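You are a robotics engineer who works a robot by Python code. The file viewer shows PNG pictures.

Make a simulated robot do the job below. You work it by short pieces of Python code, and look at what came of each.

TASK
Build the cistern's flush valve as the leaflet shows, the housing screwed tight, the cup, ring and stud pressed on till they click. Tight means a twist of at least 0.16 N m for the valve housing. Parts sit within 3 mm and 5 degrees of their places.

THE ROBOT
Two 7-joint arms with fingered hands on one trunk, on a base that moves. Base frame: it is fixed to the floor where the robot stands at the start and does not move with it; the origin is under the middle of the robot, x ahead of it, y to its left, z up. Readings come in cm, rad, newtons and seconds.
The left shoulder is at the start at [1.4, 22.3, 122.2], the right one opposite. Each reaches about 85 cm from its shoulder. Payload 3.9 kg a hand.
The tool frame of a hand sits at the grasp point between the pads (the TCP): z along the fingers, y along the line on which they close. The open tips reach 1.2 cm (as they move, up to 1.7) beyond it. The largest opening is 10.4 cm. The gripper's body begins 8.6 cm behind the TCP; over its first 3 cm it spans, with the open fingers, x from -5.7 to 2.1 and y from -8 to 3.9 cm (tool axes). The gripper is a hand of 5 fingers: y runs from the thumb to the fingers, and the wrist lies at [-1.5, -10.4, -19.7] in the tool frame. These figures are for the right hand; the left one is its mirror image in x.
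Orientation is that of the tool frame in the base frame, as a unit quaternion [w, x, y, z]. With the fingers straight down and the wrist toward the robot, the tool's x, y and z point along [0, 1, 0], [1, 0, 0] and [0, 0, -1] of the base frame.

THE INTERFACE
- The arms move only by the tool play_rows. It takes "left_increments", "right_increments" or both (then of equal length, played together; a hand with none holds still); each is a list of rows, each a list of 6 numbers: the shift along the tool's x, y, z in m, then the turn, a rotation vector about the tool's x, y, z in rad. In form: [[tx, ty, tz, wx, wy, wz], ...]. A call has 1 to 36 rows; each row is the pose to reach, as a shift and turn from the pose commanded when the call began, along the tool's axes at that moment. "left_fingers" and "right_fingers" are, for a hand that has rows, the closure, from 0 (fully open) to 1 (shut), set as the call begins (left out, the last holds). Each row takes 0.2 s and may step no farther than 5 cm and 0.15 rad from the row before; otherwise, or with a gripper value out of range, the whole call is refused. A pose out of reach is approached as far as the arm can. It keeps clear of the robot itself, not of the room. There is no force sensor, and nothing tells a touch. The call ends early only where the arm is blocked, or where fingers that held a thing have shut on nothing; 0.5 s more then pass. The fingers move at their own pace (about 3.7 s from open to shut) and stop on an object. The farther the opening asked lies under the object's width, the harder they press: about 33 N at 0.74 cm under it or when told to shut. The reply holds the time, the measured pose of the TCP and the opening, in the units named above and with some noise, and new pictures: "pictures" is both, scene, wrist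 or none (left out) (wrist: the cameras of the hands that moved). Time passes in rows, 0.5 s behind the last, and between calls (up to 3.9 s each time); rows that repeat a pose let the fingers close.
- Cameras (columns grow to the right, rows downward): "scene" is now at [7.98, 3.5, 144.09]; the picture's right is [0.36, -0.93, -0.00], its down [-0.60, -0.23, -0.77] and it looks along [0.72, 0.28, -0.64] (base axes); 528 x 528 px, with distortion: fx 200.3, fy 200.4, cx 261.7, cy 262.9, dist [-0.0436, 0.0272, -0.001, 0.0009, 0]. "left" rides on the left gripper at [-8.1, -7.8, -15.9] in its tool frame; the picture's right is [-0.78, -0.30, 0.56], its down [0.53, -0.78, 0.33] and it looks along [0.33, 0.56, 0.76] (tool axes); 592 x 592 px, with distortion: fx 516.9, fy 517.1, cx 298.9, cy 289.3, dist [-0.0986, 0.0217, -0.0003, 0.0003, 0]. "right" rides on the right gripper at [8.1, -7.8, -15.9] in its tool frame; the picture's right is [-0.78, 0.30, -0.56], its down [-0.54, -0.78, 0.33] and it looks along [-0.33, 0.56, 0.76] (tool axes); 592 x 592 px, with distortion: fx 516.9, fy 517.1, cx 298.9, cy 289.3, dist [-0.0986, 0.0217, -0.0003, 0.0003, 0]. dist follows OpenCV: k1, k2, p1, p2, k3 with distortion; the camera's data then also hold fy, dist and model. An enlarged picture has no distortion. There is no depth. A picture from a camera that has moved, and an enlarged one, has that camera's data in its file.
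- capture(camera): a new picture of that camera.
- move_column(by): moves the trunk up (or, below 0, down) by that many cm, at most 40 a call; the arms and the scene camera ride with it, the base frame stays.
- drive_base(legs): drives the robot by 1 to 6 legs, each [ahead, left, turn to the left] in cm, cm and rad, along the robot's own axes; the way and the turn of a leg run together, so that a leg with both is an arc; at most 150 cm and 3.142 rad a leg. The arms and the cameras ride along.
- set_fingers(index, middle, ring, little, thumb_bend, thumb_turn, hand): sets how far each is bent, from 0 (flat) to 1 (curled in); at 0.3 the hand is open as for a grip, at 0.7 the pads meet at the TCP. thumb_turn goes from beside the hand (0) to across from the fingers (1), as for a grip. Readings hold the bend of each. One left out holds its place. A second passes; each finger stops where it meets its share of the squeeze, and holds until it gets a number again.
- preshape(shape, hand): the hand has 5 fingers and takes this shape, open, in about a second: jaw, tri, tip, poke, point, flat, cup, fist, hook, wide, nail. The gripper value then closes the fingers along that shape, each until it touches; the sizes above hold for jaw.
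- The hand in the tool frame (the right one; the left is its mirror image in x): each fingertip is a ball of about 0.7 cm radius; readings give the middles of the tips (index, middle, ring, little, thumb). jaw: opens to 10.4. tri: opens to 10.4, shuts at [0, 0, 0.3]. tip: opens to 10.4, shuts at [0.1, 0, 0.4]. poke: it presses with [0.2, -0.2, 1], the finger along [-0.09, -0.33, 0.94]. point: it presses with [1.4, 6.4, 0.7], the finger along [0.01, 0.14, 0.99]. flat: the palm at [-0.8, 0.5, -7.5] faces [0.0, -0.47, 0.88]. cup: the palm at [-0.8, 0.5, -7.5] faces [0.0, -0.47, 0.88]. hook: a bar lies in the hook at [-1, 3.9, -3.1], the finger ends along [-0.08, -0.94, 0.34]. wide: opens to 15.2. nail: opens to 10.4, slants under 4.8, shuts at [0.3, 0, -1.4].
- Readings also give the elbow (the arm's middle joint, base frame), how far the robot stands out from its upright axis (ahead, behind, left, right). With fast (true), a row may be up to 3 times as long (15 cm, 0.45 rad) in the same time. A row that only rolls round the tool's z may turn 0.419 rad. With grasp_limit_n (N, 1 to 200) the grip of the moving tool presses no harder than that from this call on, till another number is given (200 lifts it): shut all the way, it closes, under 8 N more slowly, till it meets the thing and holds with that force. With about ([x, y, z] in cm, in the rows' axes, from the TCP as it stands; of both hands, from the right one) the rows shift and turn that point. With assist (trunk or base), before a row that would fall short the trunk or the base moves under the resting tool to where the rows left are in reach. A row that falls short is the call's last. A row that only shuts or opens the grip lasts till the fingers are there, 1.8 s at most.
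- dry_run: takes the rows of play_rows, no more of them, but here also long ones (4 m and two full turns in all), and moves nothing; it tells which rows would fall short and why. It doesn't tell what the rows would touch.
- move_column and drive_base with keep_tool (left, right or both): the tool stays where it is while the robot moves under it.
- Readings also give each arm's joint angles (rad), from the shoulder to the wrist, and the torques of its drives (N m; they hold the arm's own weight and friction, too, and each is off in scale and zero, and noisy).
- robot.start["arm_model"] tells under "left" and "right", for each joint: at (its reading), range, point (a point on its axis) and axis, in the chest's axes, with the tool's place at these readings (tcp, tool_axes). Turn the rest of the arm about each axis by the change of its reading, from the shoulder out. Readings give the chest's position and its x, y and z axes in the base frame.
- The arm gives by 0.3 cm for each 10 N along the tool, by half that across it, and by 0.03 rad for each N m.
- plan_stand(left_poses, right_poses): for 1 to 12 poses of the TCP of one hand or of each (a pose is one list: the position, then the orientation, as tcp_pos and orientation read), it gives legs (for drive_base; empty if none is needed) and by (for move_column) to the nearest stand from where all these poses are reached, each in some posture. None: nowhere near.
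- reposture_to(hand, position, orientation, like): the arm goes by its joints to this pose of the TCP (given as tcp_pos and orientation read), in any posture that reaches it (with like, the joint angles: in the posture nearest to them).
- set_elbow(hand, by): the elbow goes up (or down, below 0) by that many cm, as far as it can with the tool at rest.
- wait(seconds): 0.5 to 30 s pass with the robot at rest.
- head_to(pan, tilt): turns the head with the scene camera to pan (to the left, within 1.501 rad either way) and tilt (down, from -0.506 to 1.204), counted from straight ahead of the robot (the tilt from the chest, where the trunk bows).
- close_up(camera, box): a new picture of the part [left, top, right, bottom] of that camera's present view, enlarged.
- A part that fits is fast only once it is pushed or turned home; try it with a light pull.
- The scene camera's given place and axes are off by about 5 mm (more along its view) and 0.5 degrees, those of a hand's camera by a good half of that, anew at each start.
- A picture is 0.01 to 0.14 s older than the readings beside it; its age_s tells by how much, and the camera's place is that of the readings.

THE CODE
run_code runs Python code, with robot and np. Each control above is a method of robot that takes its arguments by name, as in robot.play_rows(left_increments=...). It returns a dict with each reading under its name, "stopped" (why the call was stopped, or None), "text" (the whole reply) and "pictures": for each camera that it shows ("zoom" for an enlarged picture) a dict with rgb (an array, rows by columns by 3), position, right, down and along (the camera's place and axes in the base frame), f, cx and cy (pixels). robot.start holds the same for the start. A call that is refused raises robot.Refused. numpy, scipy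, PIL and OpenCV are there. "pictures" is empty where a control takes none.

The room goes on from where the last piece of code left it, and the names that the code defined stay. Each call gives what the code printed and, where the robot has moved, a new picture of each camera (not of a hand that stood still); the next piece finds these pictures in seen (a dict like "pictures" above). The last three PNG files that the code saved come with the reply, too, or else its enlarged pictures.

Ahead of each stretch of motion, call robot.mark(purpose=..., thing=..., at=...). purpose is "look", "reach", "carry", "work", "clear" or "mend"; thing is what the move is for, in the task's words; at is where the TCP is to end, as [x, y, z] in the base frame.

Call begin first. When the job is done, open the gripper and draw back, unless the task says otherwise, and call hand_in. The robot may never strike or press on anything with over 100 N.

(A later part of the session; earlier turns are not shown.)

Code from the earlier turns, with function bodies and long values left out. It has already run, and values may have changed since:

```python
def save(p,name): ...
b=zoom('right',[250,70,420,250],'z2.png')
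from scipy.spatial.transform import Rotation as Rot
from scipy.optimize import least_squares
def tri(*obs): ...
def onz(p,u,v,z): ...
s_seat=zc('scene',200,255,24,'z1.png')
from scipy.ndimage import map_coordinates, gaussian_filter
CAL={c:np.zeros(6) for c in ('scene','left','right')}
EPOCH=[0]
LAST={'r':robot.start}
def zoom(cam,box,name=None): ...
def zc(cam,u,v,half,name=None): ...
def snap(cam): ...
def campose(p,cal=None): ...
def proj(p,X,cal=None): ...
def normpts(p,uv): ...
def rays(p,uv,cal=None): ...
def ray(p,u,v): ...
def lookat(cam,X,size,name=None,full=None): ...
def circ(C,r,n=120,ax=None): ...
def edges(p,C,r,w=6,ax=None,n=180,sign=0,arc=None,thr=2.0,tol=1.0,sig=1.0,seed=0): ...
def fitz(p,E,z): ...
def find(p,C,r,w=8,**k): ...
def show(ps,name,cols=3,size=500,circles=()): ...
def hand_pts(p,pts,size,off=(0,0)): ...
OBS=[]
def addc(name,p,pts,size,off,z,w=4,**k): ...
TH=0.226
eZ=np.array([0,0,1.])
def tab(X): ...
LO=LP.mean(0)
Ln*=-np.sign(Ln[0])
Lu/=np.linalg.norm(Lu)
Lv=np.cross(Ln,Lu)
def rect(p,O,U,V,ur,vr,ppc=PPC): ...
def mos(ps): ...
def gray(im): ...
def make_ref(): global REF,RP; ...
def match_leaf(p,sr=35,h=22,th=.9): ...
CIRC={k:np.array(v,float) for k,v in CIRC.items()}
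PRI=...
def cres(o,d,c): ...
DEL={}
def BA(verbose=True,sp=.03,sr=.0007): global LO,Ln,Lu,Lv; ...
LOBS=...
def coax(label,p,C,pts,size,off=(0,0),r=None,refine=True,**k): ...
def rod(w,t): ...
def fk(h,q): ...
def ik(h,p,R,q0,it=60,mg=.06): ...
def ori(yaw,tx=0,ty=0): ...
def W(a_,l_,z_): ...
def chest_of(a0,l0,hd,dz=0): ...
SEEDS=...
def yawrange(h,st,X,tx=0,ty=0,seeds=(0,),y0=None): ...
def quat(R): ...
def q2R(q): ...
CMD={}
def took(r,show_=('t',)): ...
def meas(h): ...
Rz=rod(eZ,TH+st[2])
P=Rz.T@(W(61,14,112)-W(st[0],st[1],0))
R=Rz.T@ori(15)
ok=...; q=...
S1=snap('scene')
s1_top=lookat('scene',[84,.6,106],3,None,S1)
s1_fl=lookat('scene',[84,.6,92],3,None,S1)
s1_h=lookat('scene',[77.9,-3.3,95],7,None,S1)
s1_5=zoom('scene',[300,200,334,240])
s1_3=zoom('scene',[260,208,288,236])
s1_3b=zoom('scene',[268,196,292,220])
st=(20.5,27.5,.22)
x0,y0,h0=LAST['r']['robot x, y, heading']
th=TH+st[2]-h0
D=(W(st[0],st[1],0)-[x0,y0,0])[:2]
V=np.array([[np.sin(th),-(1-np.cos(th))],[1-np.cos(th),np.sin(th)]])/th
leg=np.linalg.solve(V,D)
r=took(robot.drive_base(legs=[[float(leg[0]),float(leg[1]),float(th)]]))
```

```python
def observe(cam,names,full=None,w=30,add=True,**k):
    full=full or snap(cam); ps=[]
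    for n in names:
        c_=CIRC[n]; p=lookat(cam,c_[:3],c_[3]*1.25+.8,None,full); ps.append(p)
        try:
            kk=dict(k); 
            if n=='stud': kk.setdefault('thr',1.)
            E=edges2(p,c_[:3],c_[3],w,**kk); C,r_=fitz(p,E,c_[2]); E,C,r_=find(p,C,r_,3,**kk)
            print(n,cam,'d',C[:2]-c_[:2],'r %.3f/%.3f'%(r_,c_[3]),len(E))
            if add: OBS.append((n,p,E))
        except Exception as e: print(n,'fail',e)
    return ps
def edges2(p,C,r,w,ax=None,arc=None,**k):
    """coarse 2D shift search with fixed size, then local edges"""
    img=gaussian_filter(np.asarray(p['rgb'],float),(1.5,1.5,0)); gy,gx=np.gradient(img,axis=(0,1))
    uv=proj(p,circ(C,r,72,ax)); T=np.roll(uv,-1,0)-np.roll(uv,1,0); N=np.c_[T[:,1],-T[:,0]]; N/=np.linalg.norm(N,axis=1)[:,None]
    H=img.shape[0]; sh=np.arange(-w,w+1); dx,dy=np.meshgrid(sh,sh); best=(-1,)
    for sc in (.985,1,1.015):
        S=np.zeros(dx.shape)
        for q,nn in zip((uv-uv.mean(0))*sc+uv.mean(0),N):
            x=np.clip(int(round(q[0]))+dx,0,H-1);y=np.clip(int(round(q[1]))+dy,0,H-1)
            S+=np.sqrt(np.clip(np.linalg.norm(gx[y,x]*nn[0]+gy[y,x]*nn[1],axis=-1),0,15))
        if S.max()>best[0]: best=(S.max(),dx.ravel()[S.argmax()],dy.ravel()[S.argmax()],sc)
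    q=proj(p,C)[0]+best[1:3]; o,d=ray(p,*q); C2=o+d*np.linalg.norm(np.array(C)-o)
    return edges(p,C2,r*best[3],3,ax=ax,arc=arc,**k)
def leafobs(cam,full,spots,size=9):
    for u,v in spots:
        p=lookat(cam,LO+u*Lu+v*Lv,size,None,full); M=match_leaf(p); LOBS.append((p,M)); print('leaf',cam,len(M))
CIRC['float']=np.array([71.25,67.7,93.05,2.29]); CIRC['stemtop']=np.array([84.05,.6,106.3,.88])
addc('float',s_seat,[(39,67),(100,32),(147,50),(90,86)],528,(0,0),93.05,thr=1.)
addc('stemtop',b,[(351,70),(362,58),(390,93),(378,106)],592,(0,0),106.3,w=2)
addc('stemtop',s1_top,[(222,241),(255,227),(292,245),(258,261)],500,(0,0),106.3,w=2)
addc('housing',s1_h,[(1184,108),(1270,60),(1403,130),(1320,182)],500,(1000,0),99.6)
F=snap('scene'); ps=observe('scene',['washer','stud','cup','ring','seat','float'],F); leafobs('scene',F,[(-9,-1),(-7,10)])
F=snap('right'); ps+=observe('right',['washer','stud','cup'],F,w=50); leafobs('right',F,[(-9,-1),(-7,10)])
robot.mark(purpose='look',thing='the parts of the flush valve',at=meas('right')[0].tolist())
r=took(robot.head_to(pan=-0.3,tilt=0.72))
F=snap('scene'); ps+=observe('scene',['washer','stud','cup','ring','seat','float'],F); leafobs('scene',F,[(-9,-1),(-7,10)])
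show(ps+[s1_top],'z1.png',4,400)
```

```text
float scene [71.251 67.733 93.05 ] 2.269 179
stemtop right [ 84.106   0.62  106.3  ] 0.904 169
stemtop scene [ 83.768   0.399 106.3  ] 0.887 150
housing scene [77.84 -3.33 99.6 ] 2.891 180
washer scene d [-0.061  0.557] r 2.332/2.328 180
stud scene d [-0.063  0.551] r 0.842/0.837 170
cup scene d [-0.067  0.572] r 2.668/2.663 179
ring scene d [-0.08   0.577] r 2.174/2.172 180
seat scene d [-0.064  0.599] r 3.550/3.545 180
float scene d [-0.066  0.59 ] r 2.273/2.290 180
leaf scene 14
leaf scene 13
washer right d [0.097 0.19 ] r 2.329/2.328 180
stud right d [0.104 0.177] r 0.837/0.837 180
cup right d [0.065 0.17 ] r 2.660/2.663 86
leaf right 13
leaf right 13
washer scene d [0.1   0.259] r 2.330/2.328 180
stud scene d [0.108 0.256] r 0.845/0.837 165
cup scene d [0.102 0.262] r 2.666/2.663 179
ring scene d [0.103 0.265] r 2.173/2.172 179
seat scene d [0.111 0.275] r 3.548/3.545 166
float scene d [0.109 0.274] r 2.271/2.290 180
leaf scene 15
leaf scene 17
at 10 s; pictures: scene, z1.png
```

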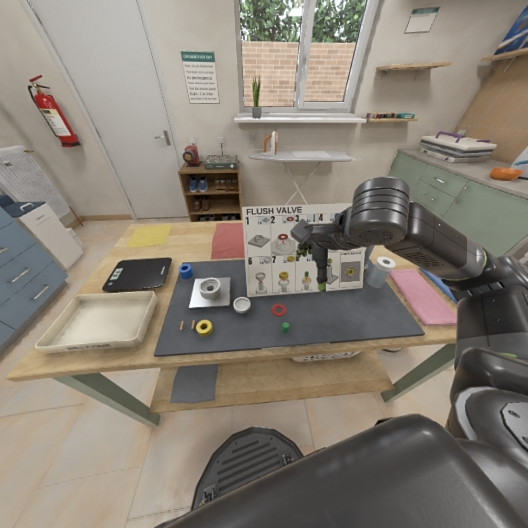

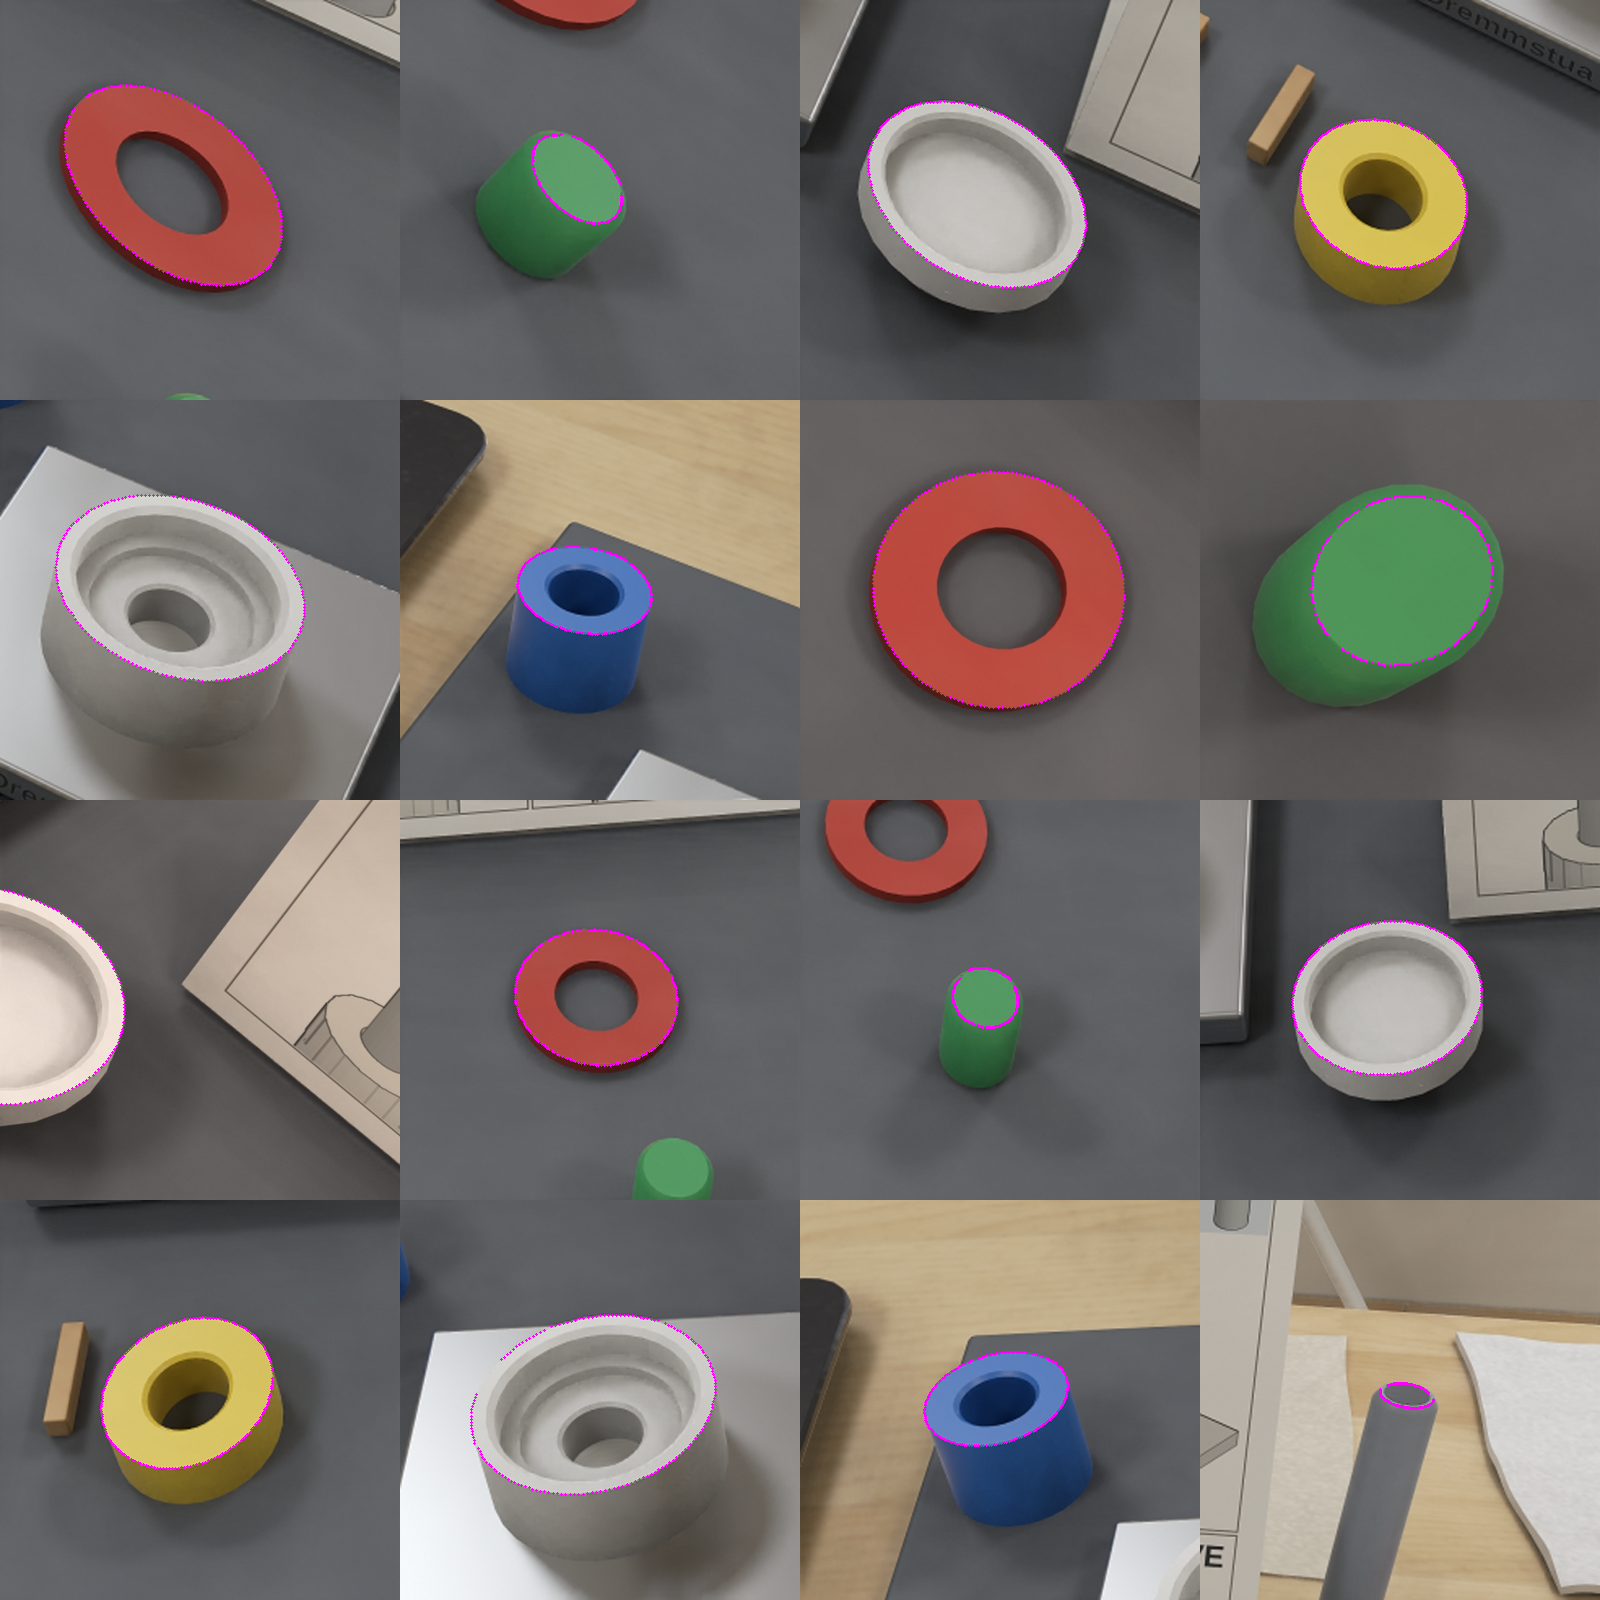

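```python
import time
ps=observe('scene',['housing'],F)
def BA(verbose=True,sp=.03,sr=.0007,only=None):
    global LO,Ln,Lu,Lv
    cams=list(CAL); names=sorted({n for n,_,_ in OBS})
    views=sorted({(p['cam'],p['ep']) for _,p,_ in OBS}|{(p['cam'],p['ep']) for p,_ in LOBS})
    pre=[(n,p,normpts(p,E[::max(1,len(E)//30)])) for n,p,E in OBS]; lpre=[(p,M[:,0].astype(int),normpts(p,M[:,1:])) for p,M in LOBS if len(M)]
    base={}
    for p in [x[1] for x in pre]+[x[0] for x in lpre]: base[id(p)]=campose(p,{p['cam']:np.zeros(6)})
    x0=np.r_[np.concatenate([CAL[c] for c in cams]),np.concatenate([CIRC[n] for n in names]),0,0,0,np.concatenate([DEL.get(v,np.zeros(6)) for v in views])]
    iL=18+4*len(names)
    def f(x,parts=False):
        cal={c:x[6*i:6*i+6] for i,c in enumerate(cams)}; dv={v:x[iL+3+6*i:iL+9+6*i] for i,v in enumerate(views)}
        RR=dict(zip(views,Rot.from_rotvec([(cal[v[0]]+dv[v])[3:] for v in views]).as_matrix()))
        def pose(p):
            v=(p['cam'],p['ep']); o,R=base[id(p)]; return o+R@(cal[v[0]]+dv[v])[:3],R@RR[v]
        r=[cal[c]/PRI[c] for c in cams]+[dv[v]/np.r_[[sp]*3,[sr]*3] for v in views]; rc=[];rl=[]
        for n,p,D in pre:
            o,R=pose(p); i=18+4*names.index(n); e,t=cres(o,D@R.T,x[i:i+4]); rc.append(e/(0.008+t*(.00015 if p['cam']=='scene' else .0001)))
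        nn=Ln+x[iL]*Lu+x[iL+1]*Lv; OO=LO+x[iL+2]*Ln; S=np.zeros((len(RP),3));W=np.zeros(len(RP));tmp=[]
        for p,I,D in lpre:
            o,R=pose(p); d=D@R.T; t=((OO-o)@nn)/(d@nn); P=o+d*t[:,None]; S[I]+=P;W[I]+=1;tmp.append((I,P,t))
        for I,P,t in tmp: rl.append((((P-S[I]/W[I,None])@np.c_[Lu,Lv])/(0.00012*t[:,None])).ravel())
        if parts: return rc,rl,dv
        return np.concatenate(r+rc+rl)
    s=least_squares(f,x0,loss='soft_l1',f_scale=2.5,x_scale='jac',max_nfev=8); x=s.x
    sd=np.sqrt(np.diag(np.linalg.pinv(s.jac.T@s.jac,rcond=1e-14,hermitian=True))); rc,rl,dv=f(x,True); DEL.update(dv)
    for i,c in enumerate(cams):
        CAL[c]=x[6*i:6*i+6].copy(); k=np.r_[1,1,1,1e3,1e3,1e3]
        if verbose: print(c,CAL[c]*k,'sd',sd[6*i:6*i+6]*k)
    for i,n in enumerate(names):
        CIRC[n]=x[18+4*i:22+4*i].copy()
        if verbose: print(n,CIRC[n],'sd',sd[18+4*i:22+4*i],'tab',tab(CIRC[n][:3]))
    nn=Ln+x[iL]*Lu+x[iL+1]*Lv; nn/=np.linalg.norm(nn); LO=LO+x[iL+2]*Ln
    Q=Rot.align_vectors([nn],[Ln])[0].as_matrix(); Ln,Lu,Lv=nn,Q@Lu,Q@Lv
    if verbose:
        print('rms circles',np.round([np.sqrt((e**2).mean()) for e in rc],1),'leaf',np.round([np.sqrt((e**2).mean()) for e in rl],1))
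        print('view dev',{v:round(float(np.abs(d/np.r_[[sp]*3,[sr]*3]).max()),1) for v,d in dv.items()})
t0=time.time(); BA(); print(time.time()-t0)
print(robot.capture(camera='right')['text'])
```

```text
housing scene d [0.069 0.214] r 2.890/2.900 180
scene [ 0.114  0.019 -0.418  5.881  5.16  -3.177] sd [0.092 0.137 0.155 0.795 1.125 1.054]
left [-0.036 -0.145  0.104  1.026 -2.56   1.403] sd [0.113 0.101 0.164 1.173 1.171 1.244]
right [-0.133  0.083 -0.152 -0.685  0.24  -3.825] sd [0.123 0.098 0.161 1.289 1.11  1.187]
cup [59.099 43.417 92.141  2.662] sd [0.113 0.1   0.186 0.004] tab [67.325 29.071 92.141]
float [71.244 67.764 93.063  2.282] sd [0.137 0.133 0.192 0.005] tab [84.617 50.076 93.063]
housing [77.871 -3.32  99.597  2.9  ] sd [0.147 0.11  0.188 0.005] tab [ 75.147 -20.685  99.597]
ring [50.135 52.945 91.155  2.172] sd [0.109 0.1   0.186 0.004] tab [60.724 40.364 91.155]
seat [63.511 55.268 94.05   3.545] sd [0.12  0.111 0.187 0.006] tab [74.28  39.631 94.05 ]
stemtop [ 84.054   0.597 106.3     0.887] sd [0.186 0.118 0.199 0.005] tab [ 82.051 -18.254 106.3  ]
stud [53.454 29.235 92.234  0.838] sd [0.11  0.092 0.185 0.002] tab [58.645 16.513 92.234]
washer [60.214 31.625 89.764  2.329] sd [0.115 0.097 0.187 0.004] tab [65.77  17.328 89.764]
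rms circles [0.9 1.  0.9 0.9 0.5 0.6 0.3 0.4 0.5 0.6 1.1 1.  0.5 2.  5.9 1.  1.5 2.1 1.9 4.4 3.9 2.4 3.6 4.4 0.6 1.7 2.1 1.9 2.  2.2 1.3 1.1] leaf [ 1.2  0.6  1.3  0.6  5.3  3.2  1.4  0.9  5.7  8.7  9.1 15.6  2.3  3. ]
view dev {('left', 0): 0.3, ('right', 0): 0.3, ('right', 2): 2.1, ('scene', 0): 0.4, ('scene', 1): 0.7, ('scene', 2): 10.9, ('scene', 3): 2.4}
1.227060317993164
taken
at 10 s; pictures: 068_zoom.png
```

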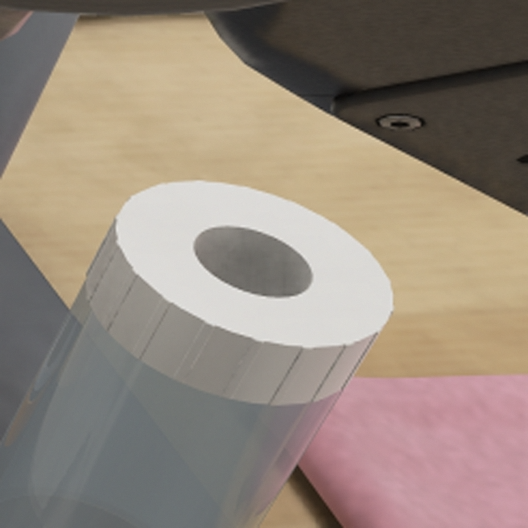

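```python
def GN(f,x0,it=6,c=2.5):
    x=np.array(x0,float)
    for k in range(it):
        r=f(x); J=np.stack([(f(x+1e-6*e)-r)/1e-6 for e in np.eye(len(x))],1)
        w=np.ones(len(r)) if k<1 else 1/np.sqrt(1+(r/c)**2)
        H=(J*w[:,None]).T@J; dx=-np.linalg.solve(H+1e-9*np.eye(len(x)),(J*w[:,None]).T@r); x+=dx
    return x,np.sqrt(np.diag(np.linalg.inv(H)))
ODO=np.zeros(3)
def BA(verbose=True,sp=.03,sr=.0007,so=(.3,.3,.005)):
    global LO,Ln,Lu,Lv
    cams=list(CAL); names=sorted({n for n,_,_ in OBS})
    views=sorted({(p['cam'],p['ep']) for _,p,_ in OBS}|{(p['cam'],p['ep']) for p,_ in LOBS})
    pre=[(n,p,normpts(p,E[::max(1,len(E)//30)])) for n,p,E in OBS]; lpre=[(p,M[:,0].astype(int),normpts(p,M[:,1:])) for p,M in LOBS if len(M)]
    base={}
    for p in [x[1] for x in pre]+[x[0] for x in lpre]: base[id(p)]=campose(p,{p['cam']:np.zeros(6)})
    x0=np.r_[np.concatenate([CAL[c] for c in cams]),np.concatenate([CIRC[n] for n in names]),0,0,0,np.concatenate([DEL.get(v,np.zeros(6)) for v in views]),ODO]
    iL=18+4*len(names)
    def f(x,parts=False):
        cal={c:x[6*i:6*i+6] for i,c in enumerate(cams)}; dv={v:x[iL+3+6*i:iL+9+6*i] for i,v in enumerate(views)}
        RR=dict(zip(views,Rot.from_rotvec([(cal[v[0]]+dv[v])[3:] for v in views]).as_matrix())); Ro=rod(eZ,x[-1])
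        def pose(p):
            v=(p['cam'],p['ep']); o,R=base[id(p)]
            if p['ep']<2: o=Ro@o+[x[-3],x[-2],0];R=Ro@R
            return o+R@(cal[v[0]]+dv[v])[:3],R@RR[v]
        r=[x[-3:]/so]+[cal[c]/PRI[c] for c in cams]+[dv[v]/np.r_[[sp]*3,[sr]*3] for v in views]; rc=[];rl=[]
        for n,p,D in pre:
            o,R=pose(p); i=18+4*names.index(n); e,t=cres(o,D@R.T,x[i:i+4]); rc.append(e/(0.008+t*(.00015 if p['cam']=='scene' else .0001)))
        nn=Ln+x[iL]*Lu+x[iL+1]*Lv; OO=LO+x[iL+2]*Ln; S=np.zeros((len(RP),3));W=np.zeros(len(RP));tmp=[]
        for p,I,D in lpre:
            o,R=pose(p); d=D@R.T; t=((OO-o)@nn)/(d@nn); P=o+d*t[:,None]; S[I]+=P;W[I]+=1;tmp.append((I,P,t))
        for I,P,t in tmp: rl.append((((P-S[I]/W[I,None])@np.c_[Lu,Lv])/(0.00012*t[:,None])).ravel())
        if parts: return rc,rl,dv
        return np.concatenate(r+rc+rl)
    x,sd=GN(f,x0,5); rc,rl,dv=f(x,True); DEL.update(dv); ODO[:]=x[-3:]
    for i,c in enumerate(cams):
        CAL[c]=x[6*i:6*i+6].copy(); k=np.r_[1,1,1,1e3,1e3,1e3]
        if verbose: print(c,CAL[c]*k,'sd',sd[6*i:6*i+6]*k)
    for i,n in enumerate(names):
        CIRC[n]=x[18+4*i:22+4*i].copy()
        if verbose: print(n,CIRC[n],'sd',sd[18+4*i:22+4*i],'tab',tab(CIRC[n][:3]))
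    nn=Ln+x[iL]*Lu+x[iL+1]*Lv; nn/=np.linalg.norm(nn); LO=LO+x[iL+2]*Ln
    Q=Rot.align_vectors([nn],[Ln])[0].as_matrix(); Ln,Lu,Lv=nn,Q@Lu,Q@Lv
    if verbose:
        print('odo',ODO,sd[-3:])
        print('rms circles',np.round([np.sqrt((e**2).mean()) for e in rc],1),'leaf',np.round([np.sqrt((e**2).mean()) for e in rl],1))
        print('view dev',{v:round(float(np.abs(d/np.r_[[sp]*3,[sr]*3]).max()),1) for v,d in dv.items()})
BA(); BA(so=(.02,.02,.0003))
```

```text
scene [ 0.164  0.261 -0.773  7.826  4.178 -4.02 ] sd [0.062 0.132 0.131 0.687 1.308 1.212]
left [-0.103  0.004 -0.002  0.754 -3.198  0.759] sd [0.114 0.098 0.173 1.251 1.078 1.439]
right [-0.139  0.11  -0.339 -1.369  0.572 -2.472] sd [0.115 0.085 0.155 1.185 1.006 1.386]
cup [59.172 43.722 91.825  2.693] sd [0.114 0.091 0.216 0.007] tab [67.464 29.351 91.825]
float [71.366 68.253 92.83   2.292] sd [0.156 0.137 0.218 0.007] tab [84.845 50.525 92.83 ]
housing [78.071 -3.411 99.426  2.923] sd [0.164 0.14  0.211 0.008] tab [ 75.321 -20.818  99.426]
ring [50.097 53.323 90.851  2.194] sd [0.102 0.094 0.217 0.006] tab [60.772 40.742 90.851]
seat [63.618 55.707 93.762  3.585] sd [0.128 0.108 0.214 0.009] tab [74.483 40.035 93.762]
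stemtop [ 85.368   0.31  105.538   0.926] sd [0.183 0.145 0.206 0.004] tab [ 83.267 -18.827 105.538]
stud [53.468 29.394 91.941  0.847] sd [0.102 0.081 0.216 0.002] tab [58.695 16.665 91.941]
washer [60.298 31.813 89.443  2.353] sd [0.115 0.088 0.22  0.006] tab [65.894 17.492 89.443]
odo [-0.015  0.089  0.   ] [0.061 0.076 0.001]
rms circles [0.2 0.5 0.3 0.3 0.3 0.4 0.4 0.5 0.4 0.5 0.7 0.7 0.2 1.2 0.6 0.5 0.3 0.4 0.3 0.3 0.4 0.3 0.4 0.3 0.4 0.2 0.6 0.4 0.3 0.4 0.2 0.6] leaf [0.3 0.2 0.5 0.4 0.7 0.8 0.5 0.6 0.7 0.5 0.9 1.  0.7 0.8]
view dev {('left', 0): 0.2, ('right', 0): 1.1, ('right', 2): 1.1, ('scene', 0): 0.9, ('scene', 1): 0.2, ('scene', 2): 0.6, ('scene', 3): 0.4}
scene [ 0.171  0.265 -0.794  7.784  3.321 -4.617] sd [0.061 0.132 0.129 0.684 0.982 0.956]
left [-0.155  0.049  0.039  0.134 -3.546  0.053] sd [0.105 0.09  0.149 1.096 1.023 1.173]
right [-0.14   0.096 -0.312 -0.616  0.065 -3.222] sd [0.115 0.083 0.144 1.028 0.91  1.07 ]
cup [59.218 43.764 91.735  2.698] sd [0.092 0.085 0.181 0.004] tab [67.519 29.381 91.735]
float [71.409 68.353 92.744  2.296] sd [0.117 0.112 0.185 0.005] tab [84.91  50.613 92.744]
housing [78.201 -3.437 99.347  2.928] sd [0.123 0.106 0.183 0.005] tab [ 75.443 -20.874  99.347]
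ring [50.117 53.374 90.761  2.198] sd [0.087 0.083 0.182 0.003] tab [60.803 40.786 90.761]
seat [63.661 55.776 93.677  3.591] sd [0.099 0.094 0.182 0.006] tab [74.54  40.093 93.677]
stemtop [ 85.509   0.297 105.47    0.928] sd [0.138 0.112 0.184 0.003] tab [ 83.401 -18.871 105.47 ]
stud [53.518 29.403 91.852  0.849] sd [0.087 0.079 0.181 0.002] tab [58.746 16.663 91.852]
washer [60.359 31.834 89.349  2.358] sd [0.093 0.084 0.182 0.003] tab [65.958 17.499 89.349]
odo [-0.004  0.008  0.   ] [0.019 0.019 0.   ]
rms circles [0.2 0.5 0.3 0.3 0.3 0.4 0.4 0.5 0.4 0.5 0.7 0.7 0.2 1.2 0.6 0.5 0.3 0.4 0.3 0.3 0.4 0.3 0.4 0.3 0.4 0.2 0.6 0.4 0.3 0.4 0.2 0.6] leaf [0.3 0.2 0.5 0.4 0.7 0.8 0.5 0.6 0.7 0.5 0.9 1.  0.7 0.8]
view dev {('left', 0): 0.2, ('right', 0): 1.2, ('right', 2): 1.0, ('scene', 0): 0.9, ('scene', 1): 0.2, ('scene', 2): 0.6, ('scene', 3): 0.4}
at 10 s; pictures: none, as the robot has not moved
```

```python
from scipy.spatial.transform import Slerp
def path(p0,R0,wps,n=None,smooth=2.5):
    """wps: (pos,R[,cm per row[,rad per row]]) -> eased, corner-rounded poses"""
    P=[np.array(p0,float)];Rs=[R0];T=[0.]
    for w in wps:
        p=np.array(w[0],float);R=Rs[-1] if w[1] is None else w[1];v=w[2] if len(w)>2 else 3.6;om=w[3] if len(w)>3 else .125
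        T.append(T[-1]+max(np.linalg.norm(p-P[-1])/v,Rot.from_matrix(R@Rs[-1].T).magnitude()/om,1e-3));P.append(p);Rs.append(R)
    T=np.array(T);P=np.array(P);sl=Slerp(T,Rot.from_matrix(Rs)); sm=min(smooth,T[-1]*.8); tot=T[-1]+sm
    n=n or int(np.ceil(tot)); out=[]
    for k in range(1,n+1):
        ts=np.clip(tot*k/n-np.linspace(0,sm,21),0,T[-1])
        out.append((np.array([np.interp(ts,T,P[:,i]).mean() for i in range(3)]),sl(ts).mean().as_matrix()))
    return out
def torows(p0,R0,poses): return [np.r_[R0.T@(p-p0)/100,Rot.from_matrix(R0.T@R).as_rotvec()].tolist() for p,R in poses]
def status(h):
    r=LAST['r'];p,R=meas(h); y=R[:,1]
    print(h,'t',r['t'],'tcp',p,'tab',tab(p),'yaw %.1f'%np.degrees(np.arctan2(y[1],y[0])-TH),'z',R[:,2],'w',r[h+'_width'],r[h+'_shape'],'bend',r[h+'_bend'])
    print('   tips',r[h+'_fingertips']);print('   q',r[h+'_joint angles'],'tau',r[h+'_joint torques'],'elbow',tab(r[h+'_elbow']),'chest',r['chest position'])
def go(left=None,right=None,lf=None,rf=None,dry=False,cmd=False,smooth=2.5,quiet=False,**kw):
    hs={h:w for h,w in(('left',left),('right',right)) if w}
    st_={h:(CMD[h] if cmd else meas(h)) for h in hs}
    n=max(len(path(*st_[h],w,smooth=smooth)) for h,w in hs.items())
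    args={h+'_increments':torows(*st_[h],path(*st_[h],w,n,smooth)) for h,w in hs.items()}
    if dry: print(n,'rows:',robot.dry_run(**args)['text']); return
    if lf is not None: args['left_fingers']=float(lf)
    if rf is not None: args['right_fingers']=float(rf)
    r=took(robot.play_rows(**args,**kw))
    for h,w in hs.items():
        CMD[h]=path(*st_[h],w,n,smooth)[-1]
        if not quiet: status(h)
        p,R=meas(h); print('   err',p-CMD[h][0],Rot.from_matrix(R@CMD[h][1].T).as_rotvec())
    return r
def clo(w): return 1-w/10.4
MAT=88.97
Rw=ori(30); Pw=np.r_[CIRC['washer'][:2],MAT+4.5]
robot.mark(purpose='reach',thing='red sealing washer',at=[*CIRC['washer'][:2],MAT+1])
r=took(robot.preshape(shape='nail',hand='right')); status('right')
go(right=[(Pw,Rw)],dry=True)
r=go(right=[(Pw,Rw)],rf=clo(5.7)); print(r['text'])
```

```text
right t 10.8 tcp [ 56.77  25.48 111.96] tab [ 61.036  12.111 111.96 ] yaw 9.6 z [ 0.004 -0.001 -1.   ] w 9.77 nail bend [0.31, 0.9, 0.92, 0.92, 0.33, 0.97]
   tips [[-0.02, 5.82, 0.2], [-0.89, -0.34, -4.19], [-2.57, -0.8, -4.98], [-3.69, -0.94, -5.54], [0.03, -5.94, 0.22]]
   q [1.199, 1.063, -0.709, 2.402, 1.183, -1.84, 1.117] tau [11.4, 2.23, 5.46, 0.56, -1.02, 0.38, 0.06] elbow [ 48.301 -17.704 116.78 ] chest [11.18, 30.6, 122.23]
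9 rows: every row is in reach
right fingertips at the last pose, as now bent (base frame): [[64.6, 35.8, 93.3], [60.7, 30.9, 97.9], [61.5, 29.4, 98.6], [62.2, 28.6, 99.4], [56.0, 27.7, 93.3]]
right t 13.4 tcp [60.3  31.85 93.54] tab [65.904 17.528 93.54 ] yaw 29.9 z [-0.006 -0.004 -1.   ] w 5.65 nail bend [0.53, 0.93, 0.95, 0.96, 0.38, 1.0]
   tips [[0.01, 3.53, -0.66], [-0.91, -0.38, -4.71], [-2.52, -0.74, -5.46], [-3.58, -0.78, -6.17], [0.04, -3.61, -0.82]]
   q [0.787, 0.99, -0.944, 2.171, 0.773, -1.244, 0.742] tau [11.16, 5.62, 7.23, 4.99, -0.87, 0.47, 0.09] elbow [ 45.68  -16.742 109.11 ] chest [11.19, 30.62, 122.23]
   err [-0.059  0.016  0.07 ] [-0.004  0.006 -0.001]
t: 13.4
left_tcp_pos: [34.74, 88.38, 114.0]
left_orientation: [0.001, 0.537, 0.843, -0.001]
left_width: 10.38
left_shape: jaw
left_bend: [0.3, 0.3, 0.3, 0.3, 0.3, 0.97]
left_fingertips: [[-0.58, 5.76, 0.34], [1.11, 5.97, 0.38], [2.76, 6.02, -0.04], [4.29, 5.68, -1.92], [-0.07, -5.97, 0.21]]
left_joint angles: [1.086, 1.412, -0.63, 1.897, 1.37, -1.433, 0.422]
left_joint torques: [8.27, 6.12, 6.51, -0.18, -0.27, 0.61, -0.03]
left_elbow: [-2.55, 84.22, 120.56]
right_tcp_pos: [60.3, 31.85, 93.54]
right_orientation: [-0.002, 0.4, 0.917, -0.003]
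right_width: 5.65
right_shape: nail
right_bend: [0.53, 0.93, 0.95, 0.96, 0.38, 1.0]
right_fingertips: [[0.01, 3.53, -0.66], [-0.91, -0.38, -4.71], [-2.52, -0.74, -5.46], [-3.58, -0.78, -6.17], [0.04, -3.61, -0.82]]
right_joint angles: [0.787, 0.99, -0.944, 2.171, 0.773, -1.244, 0.742]
right_joint torques: [11.16, 5.62, 7.23, 4.99, -0.87, 0.47, 0.09]
right_elbow: [48.27, -6.08, 109.11]
right joints allow a turn about the tool's z of: [2.094, -3.665]
trunk travel left (down, up): [-33.6, 5.5]
robot x, y, heading: [13.8, 31.35, 0.439]
stands out: [51.0, 34.5, 61.4, 56.3]
chest position: [11.19, 30.62, 122.23]
chest axes: [[0.9057, 0.4237, -0.0127], [-0.4237, 0.9058, -0.0007], [0.0112, 0.0061, 0.9999]]
head pan, tilt: [-0.298, 0.721]
at 13 s; pictures: scene, right
```

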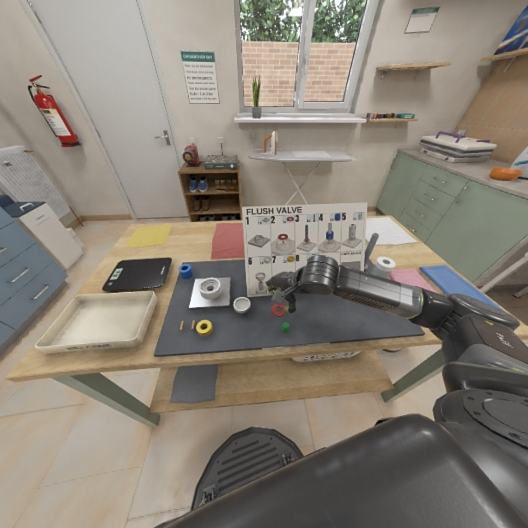

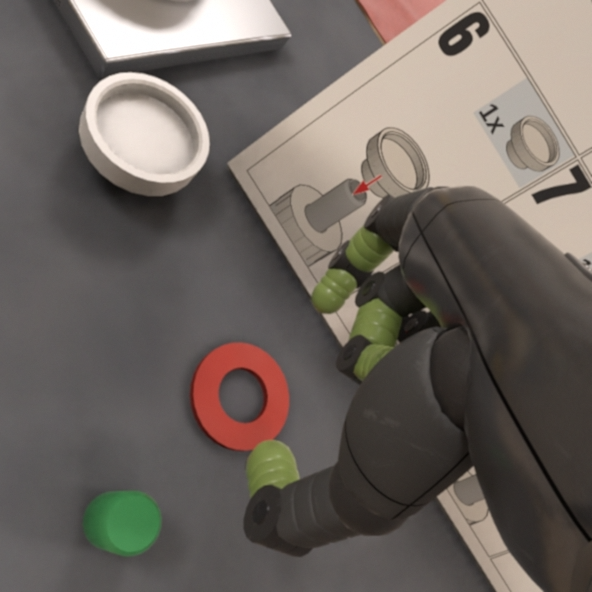

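```python
F=snap('right'); ps=observe('right',['washer','stud','cup'],F,w=40); leafobs('right',F,[(-12,-2)],5)
FS=snap('scene'); ps+=observe('scene',['stemtop','housing','seat','cup'],FS)
BA(so=(.02,.02,.0003))
p,R=meas('right'); tips=p+np.array(LAST['r']['right_fingertips'])@R.T
def tipview(cam,F,X,size):
    z=lookat(cam,X,size,None,F); o,_=campose(z); z['ov']=[proj(z,circ(t,.7,30,t-o)) for t in tips]; return z
ps+=[tipview('right',F,p,6),tipview('scene',FS,p,7)]
show(ps,'z1.png',3,500)
```

```text
washer right d [-0.108  0.051] r 2.356/2.358 168
stud right d [-0.09  0.03] r 0.848/0.849 151
cup right d [-0.127  0.049] r 2.701/2.698 180
leaf right 5
stemtop scene d [ 0.001 -0.075] r 0.939/0.928 169
housing scene d [-0.021 -0.025] r 2.923/2.928 180
seat scene d [-0.012 -0.015] r 3.592/3.591 166
cup scene d [-0.018 -0.019] r 2.698/2.698 179
scene [ 0.179  0.239 -0.845  7.226  2.957 -5.106] sd [0.05  0.131 0.123 0.609 0.911 0.884]
left [-0.142  0.059 -0.03  -0.257 -3.329 -0.382] sd [0.101 0.082 0.141 1.053 0.971 1.125]
right [-0.13   0.102 -0.37  -1.33   0.766 -3.506] sd [0.106 0.073 0.138 0.889 0.789 0.982]
cup [59.125 43.738 91.802  2.696] sd [0.067 0.064 0.174 0.003] tab [67.422 29.377 91.802]
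float [71.293 68.314 92.794  2.294] sd [0.09  0.087 0.177 0.004] tab [84.787 50.601 92.794]
housing [78.125 -3.414 99.412  2.925] sd [0.094 0.084 0.176 0.004] tab [ 75.373 -20.833  99.412]
ring [50.028 53.336 90.824  2.196] sd [0.065 0.062 0.174 0.003] tab [60.708 40.77  90.824]
seat [63.561 55.746 93.732  3.588] sd [0.075 0.071 0.174 0.005] tab [74.436 40.085 93.732]
stemtop [ 85.344   0.336 105.581   0.93 ] sd [0.101 0.09  0.176 0.003] tab [ 83.249 -18.796 105.581]
stud [53.441 29.385 91.921  0.848] sd [0.063 0.06  0.174 0.001] tab [58.667 16.662 91.921]
washer [60.275 31.818 89.415  2.356] sd [0.068 0.064 0.174 0.003] tab [65.872 17.502 89.415]
odo [-0.006  0.012  0.   ] [0.019 0.019 0.   ]
rms circles [0.2 0.5 0.3 0.3 0.3 0.4 0.5 0.5 0.4 0.5 0.7 0.7 0.2 1.1 0.7 0.5 0.3 0.4 0.3 0.3 0.4 0.2 0.4 0.3 0.4 0.2 0.6 0.4 0.3 0.4 0.2 0.6 0.3 0.3 0.4 0.7 0.6 0.4 0.4] leaf [ 0.3  0.2  1.5  0.4  0.7  3.   0.6  0.6  2.7  0.5  4.3  1.   2.6  0.8 56.3]
view dev {('left', 0): 0.2, ('right', 0): 1.4, ('right', 2): 2.4, ('right', 5): 1.9, ('scene', 0): 1.4, ('scene', 1): 0.8, ('scene', 2): 1.0, ('scene', 3): 0.4, ('scene', 5): 0.7}
at 13 s; pictures: z1.png
```

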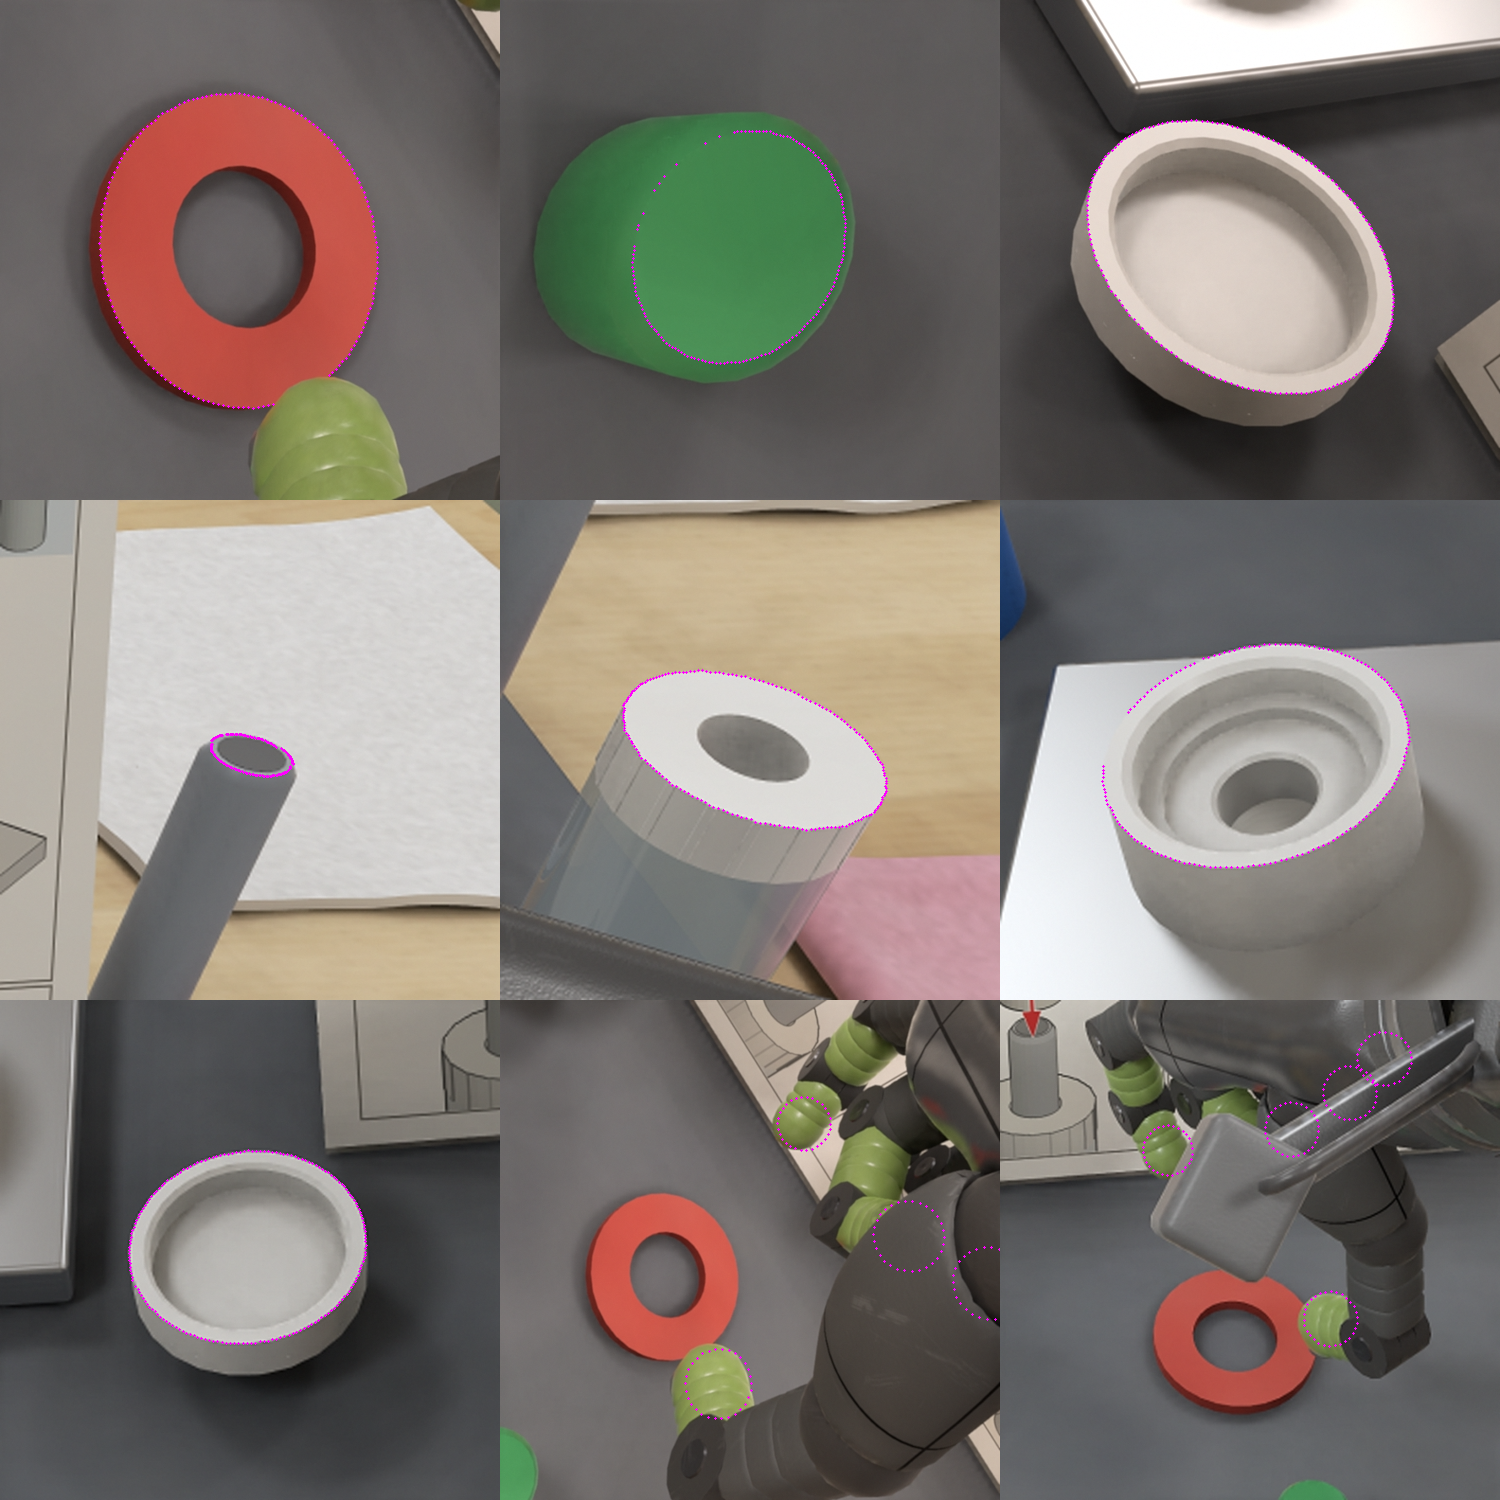

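```python
LOBS.pop(); BA(False,so=(.02,.02,.0003)); print({k:v for k,v in CIRC.items()})
def coax(label,p,C,pts,size,off=(0,0),r=None,dz=None):
    E=hand_pts(p,pts,size,off); o,d=rays(p,E)
    f=lambda x:cres(o,d,np.r_[C[:2],C[2]+(x[0] if dz is None else dz),x[1] if r is None else r])[0]*30
    s=min((least_squares(f,[z0,1.5],bounds=([-20,0],[5,6])) for z0 in (0,-1,-2,-4,-9)),key=lambda s:s.cost)
    out=(s.x[0] if dz is None else dz),(s.x[1] if r is None else r)
    print(label,'dz %.2f r %.3f rms %.3f'%(*out,np.sqrt((s.fun**2).mean())/30),'z %.2f'%(C[2]+out[0])); return out
C=CIRC['washer']
_,rh=coax('hole top',ps[0],C,[(173,243),(240,166),(315,250),(250,328)],500)
coax('hole bot',ps[0],C,[(303,255),(290,205),(292,298)],500,r=rh)
coax('outer bot',ps[0],C,[(90,252),(103,320),(100,185)],500,r=C[3])
C=CIRC['seat'];p=ps[5]
coax('chamfer',p,C,[(1121,778),(1275,657),(1391,735),(1240,852)],500,(1000,500))
coax('bore',p,C,[(1132,778),(1275,668),(1190,692),(1360,690)],500,(1000,500))
coax('step out',p,C,[(1150,800),(1285,695),(1200,720),(1365,715)],500,(1000,500))
coax('step in',p,C,[(1162,805),(1280,708),(1205,730),(1360,730)],500,(1000,500))
coax('floor',p,C,[(1174,808),(1280,721),(1215,740),(1355,742)],500,(1000,500))
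MAT=CIRC['washer'][2]-.37
go(right=[(np.r_[CIRC['washer'][:2],MAT+.35],Rw,1.2)],rf=clo(5.25))
```

```text
{'washer': array([60.263, 31.809, 89.424,  2.356]), 'stud': array([53.432, 29.377, 91.927,  0.848]), 'cup': array([59.117, 43.728, 91.808,  2.696]), 'ring': array([50.023, 53.327, 90.832,  2.196]), 'seat': array([63.553, 55.732, 93.742,  3.587]), 'housing': array([78.1  , -3.42 , 99.422,  2.924]), 'float': array([71.283, 68.295, 92.808,  2.293]), 'stemtop': array([ 85.319,   0.328, 105.59 ,   0.93 ])}
hole top dz -0.09 r 1.219 rms 0.011 z 89.33
hole bot dz -0.45 r 1.219 rms 0.020 z 88.97
outer bot dz -0.54 r 2.356 rms 0.015 z 88.89
chamfer dz -0.00 r 3.163 rms 0.018 z 93.74
bore dz -0.21 r 2.985 rms 0.031 z 93.53
step out dz -0.97 r 2.784 rms 0.106 z 92.77
step in dz -1.15 r 2.528 rms 0.086 z 92.59
floor dz -1.40 r 2.302 rms 0.096 z 92.34
right t 14.9 tcp [60.51 31.8  89.47] tab [66.097 17.432 89.47 ] yaw 30.5 z [ 0.002  0.004 -1.   ] w 5.28 nail bend [0.56, 0.93, 0.95, 0.96, 0.38, 1.0]
   tips [[-0.03, 3.22, -1.0], [-0.91, -0.38, -4.71], [-2.52, -0.76, -5.59], [-3.58, -0.78, -6.17], [-0.01, -3.35, -1.1]]
   q [0.721, 0.99, -1.0, 2.124, 0.677, -1.133, 0.75] tau [11.41, 6.09, 6.97, 4.74, -0.93, 0.72, 0.08] elbow [ 44.687 -16.821 108.31 ] chest [11.23, 30.52, 122.12]
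   err [ 0.247 -0.009  0.066] [ 0.004 -0.002  0.009]
at 15 s; pictures: scene, right
```

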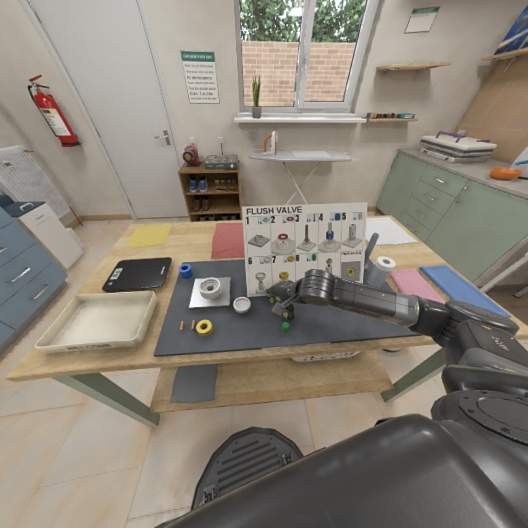

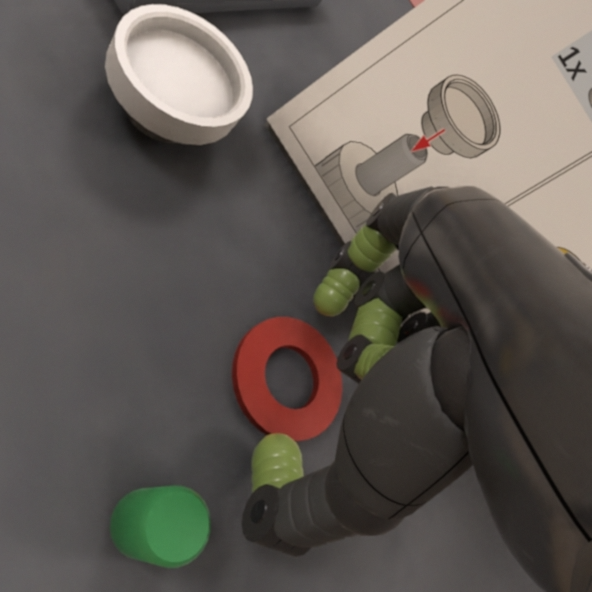

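```python
F=snap('right'); ps=observe('right',['washer','stud','cup'],F,w=30)
go(right=[(np.r_[CIRC['washer'][:2]+[.06,.02],88.5],Rw,.5)])
F=snap('right'); ps=observe('right',['washer','stud','cup'],F,w=30); FS=snap('scene')
p,R=meas('right'); tips=p+np.array(LAST['r']['right_fingertips'])@R.T
show([lookat('right',p+[0,0,1],4.5,None,F),lookat('scene',p+[0,0,1],5,None,FS)],'z1.png',2,700)
```

```text
washer right d [ 0.18  -0.159] r 2.378/2.356 166
stud right d [ 0.119 -0.177] r 0.856/0.848 154
cup right d [ 0.177 -0.038] r 2.723/2.696 180
right t 15.9 tcp [60.18 31.74 88.87] tab [65.762 17.448 88.87 ] yaw 29.9 z [ 0.008  0.008 -1.   ] w 5.23 nail bend [0.56, 0.93, 0.95, 0.96, 0.38, 1.0]
   tips [[0.06, 3.27, -1.11], [-0.91, -0.38, -4.71], [-2.52, -0.76, -5.59], [-3.58, -0.78, -6.17], [0.06, -3.42, -1.13]]
   q [0.703, 0.984, -1.002, 2.124, 0.648, -1.126, 0.768] tau [7.36, 4.75, 3.95, 2.66, -0.44, 0.21, 0.0] elbow [ 44.805 -16.797 107.65 ] chest [11.0, 30.49, 122.11]
   err [-0.143 -0.089  0.37 ] [ 0.008 -0.008 -0.002]
washer right d [0.092 0.044] r 2.362/2.356 156
stud right d [0.066 0.048] r 0.848/0.848 155
cup right d [0.119 0.085] r 2.709/2.696 159
at 16 s; pictures: scene, right, z1.png
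```

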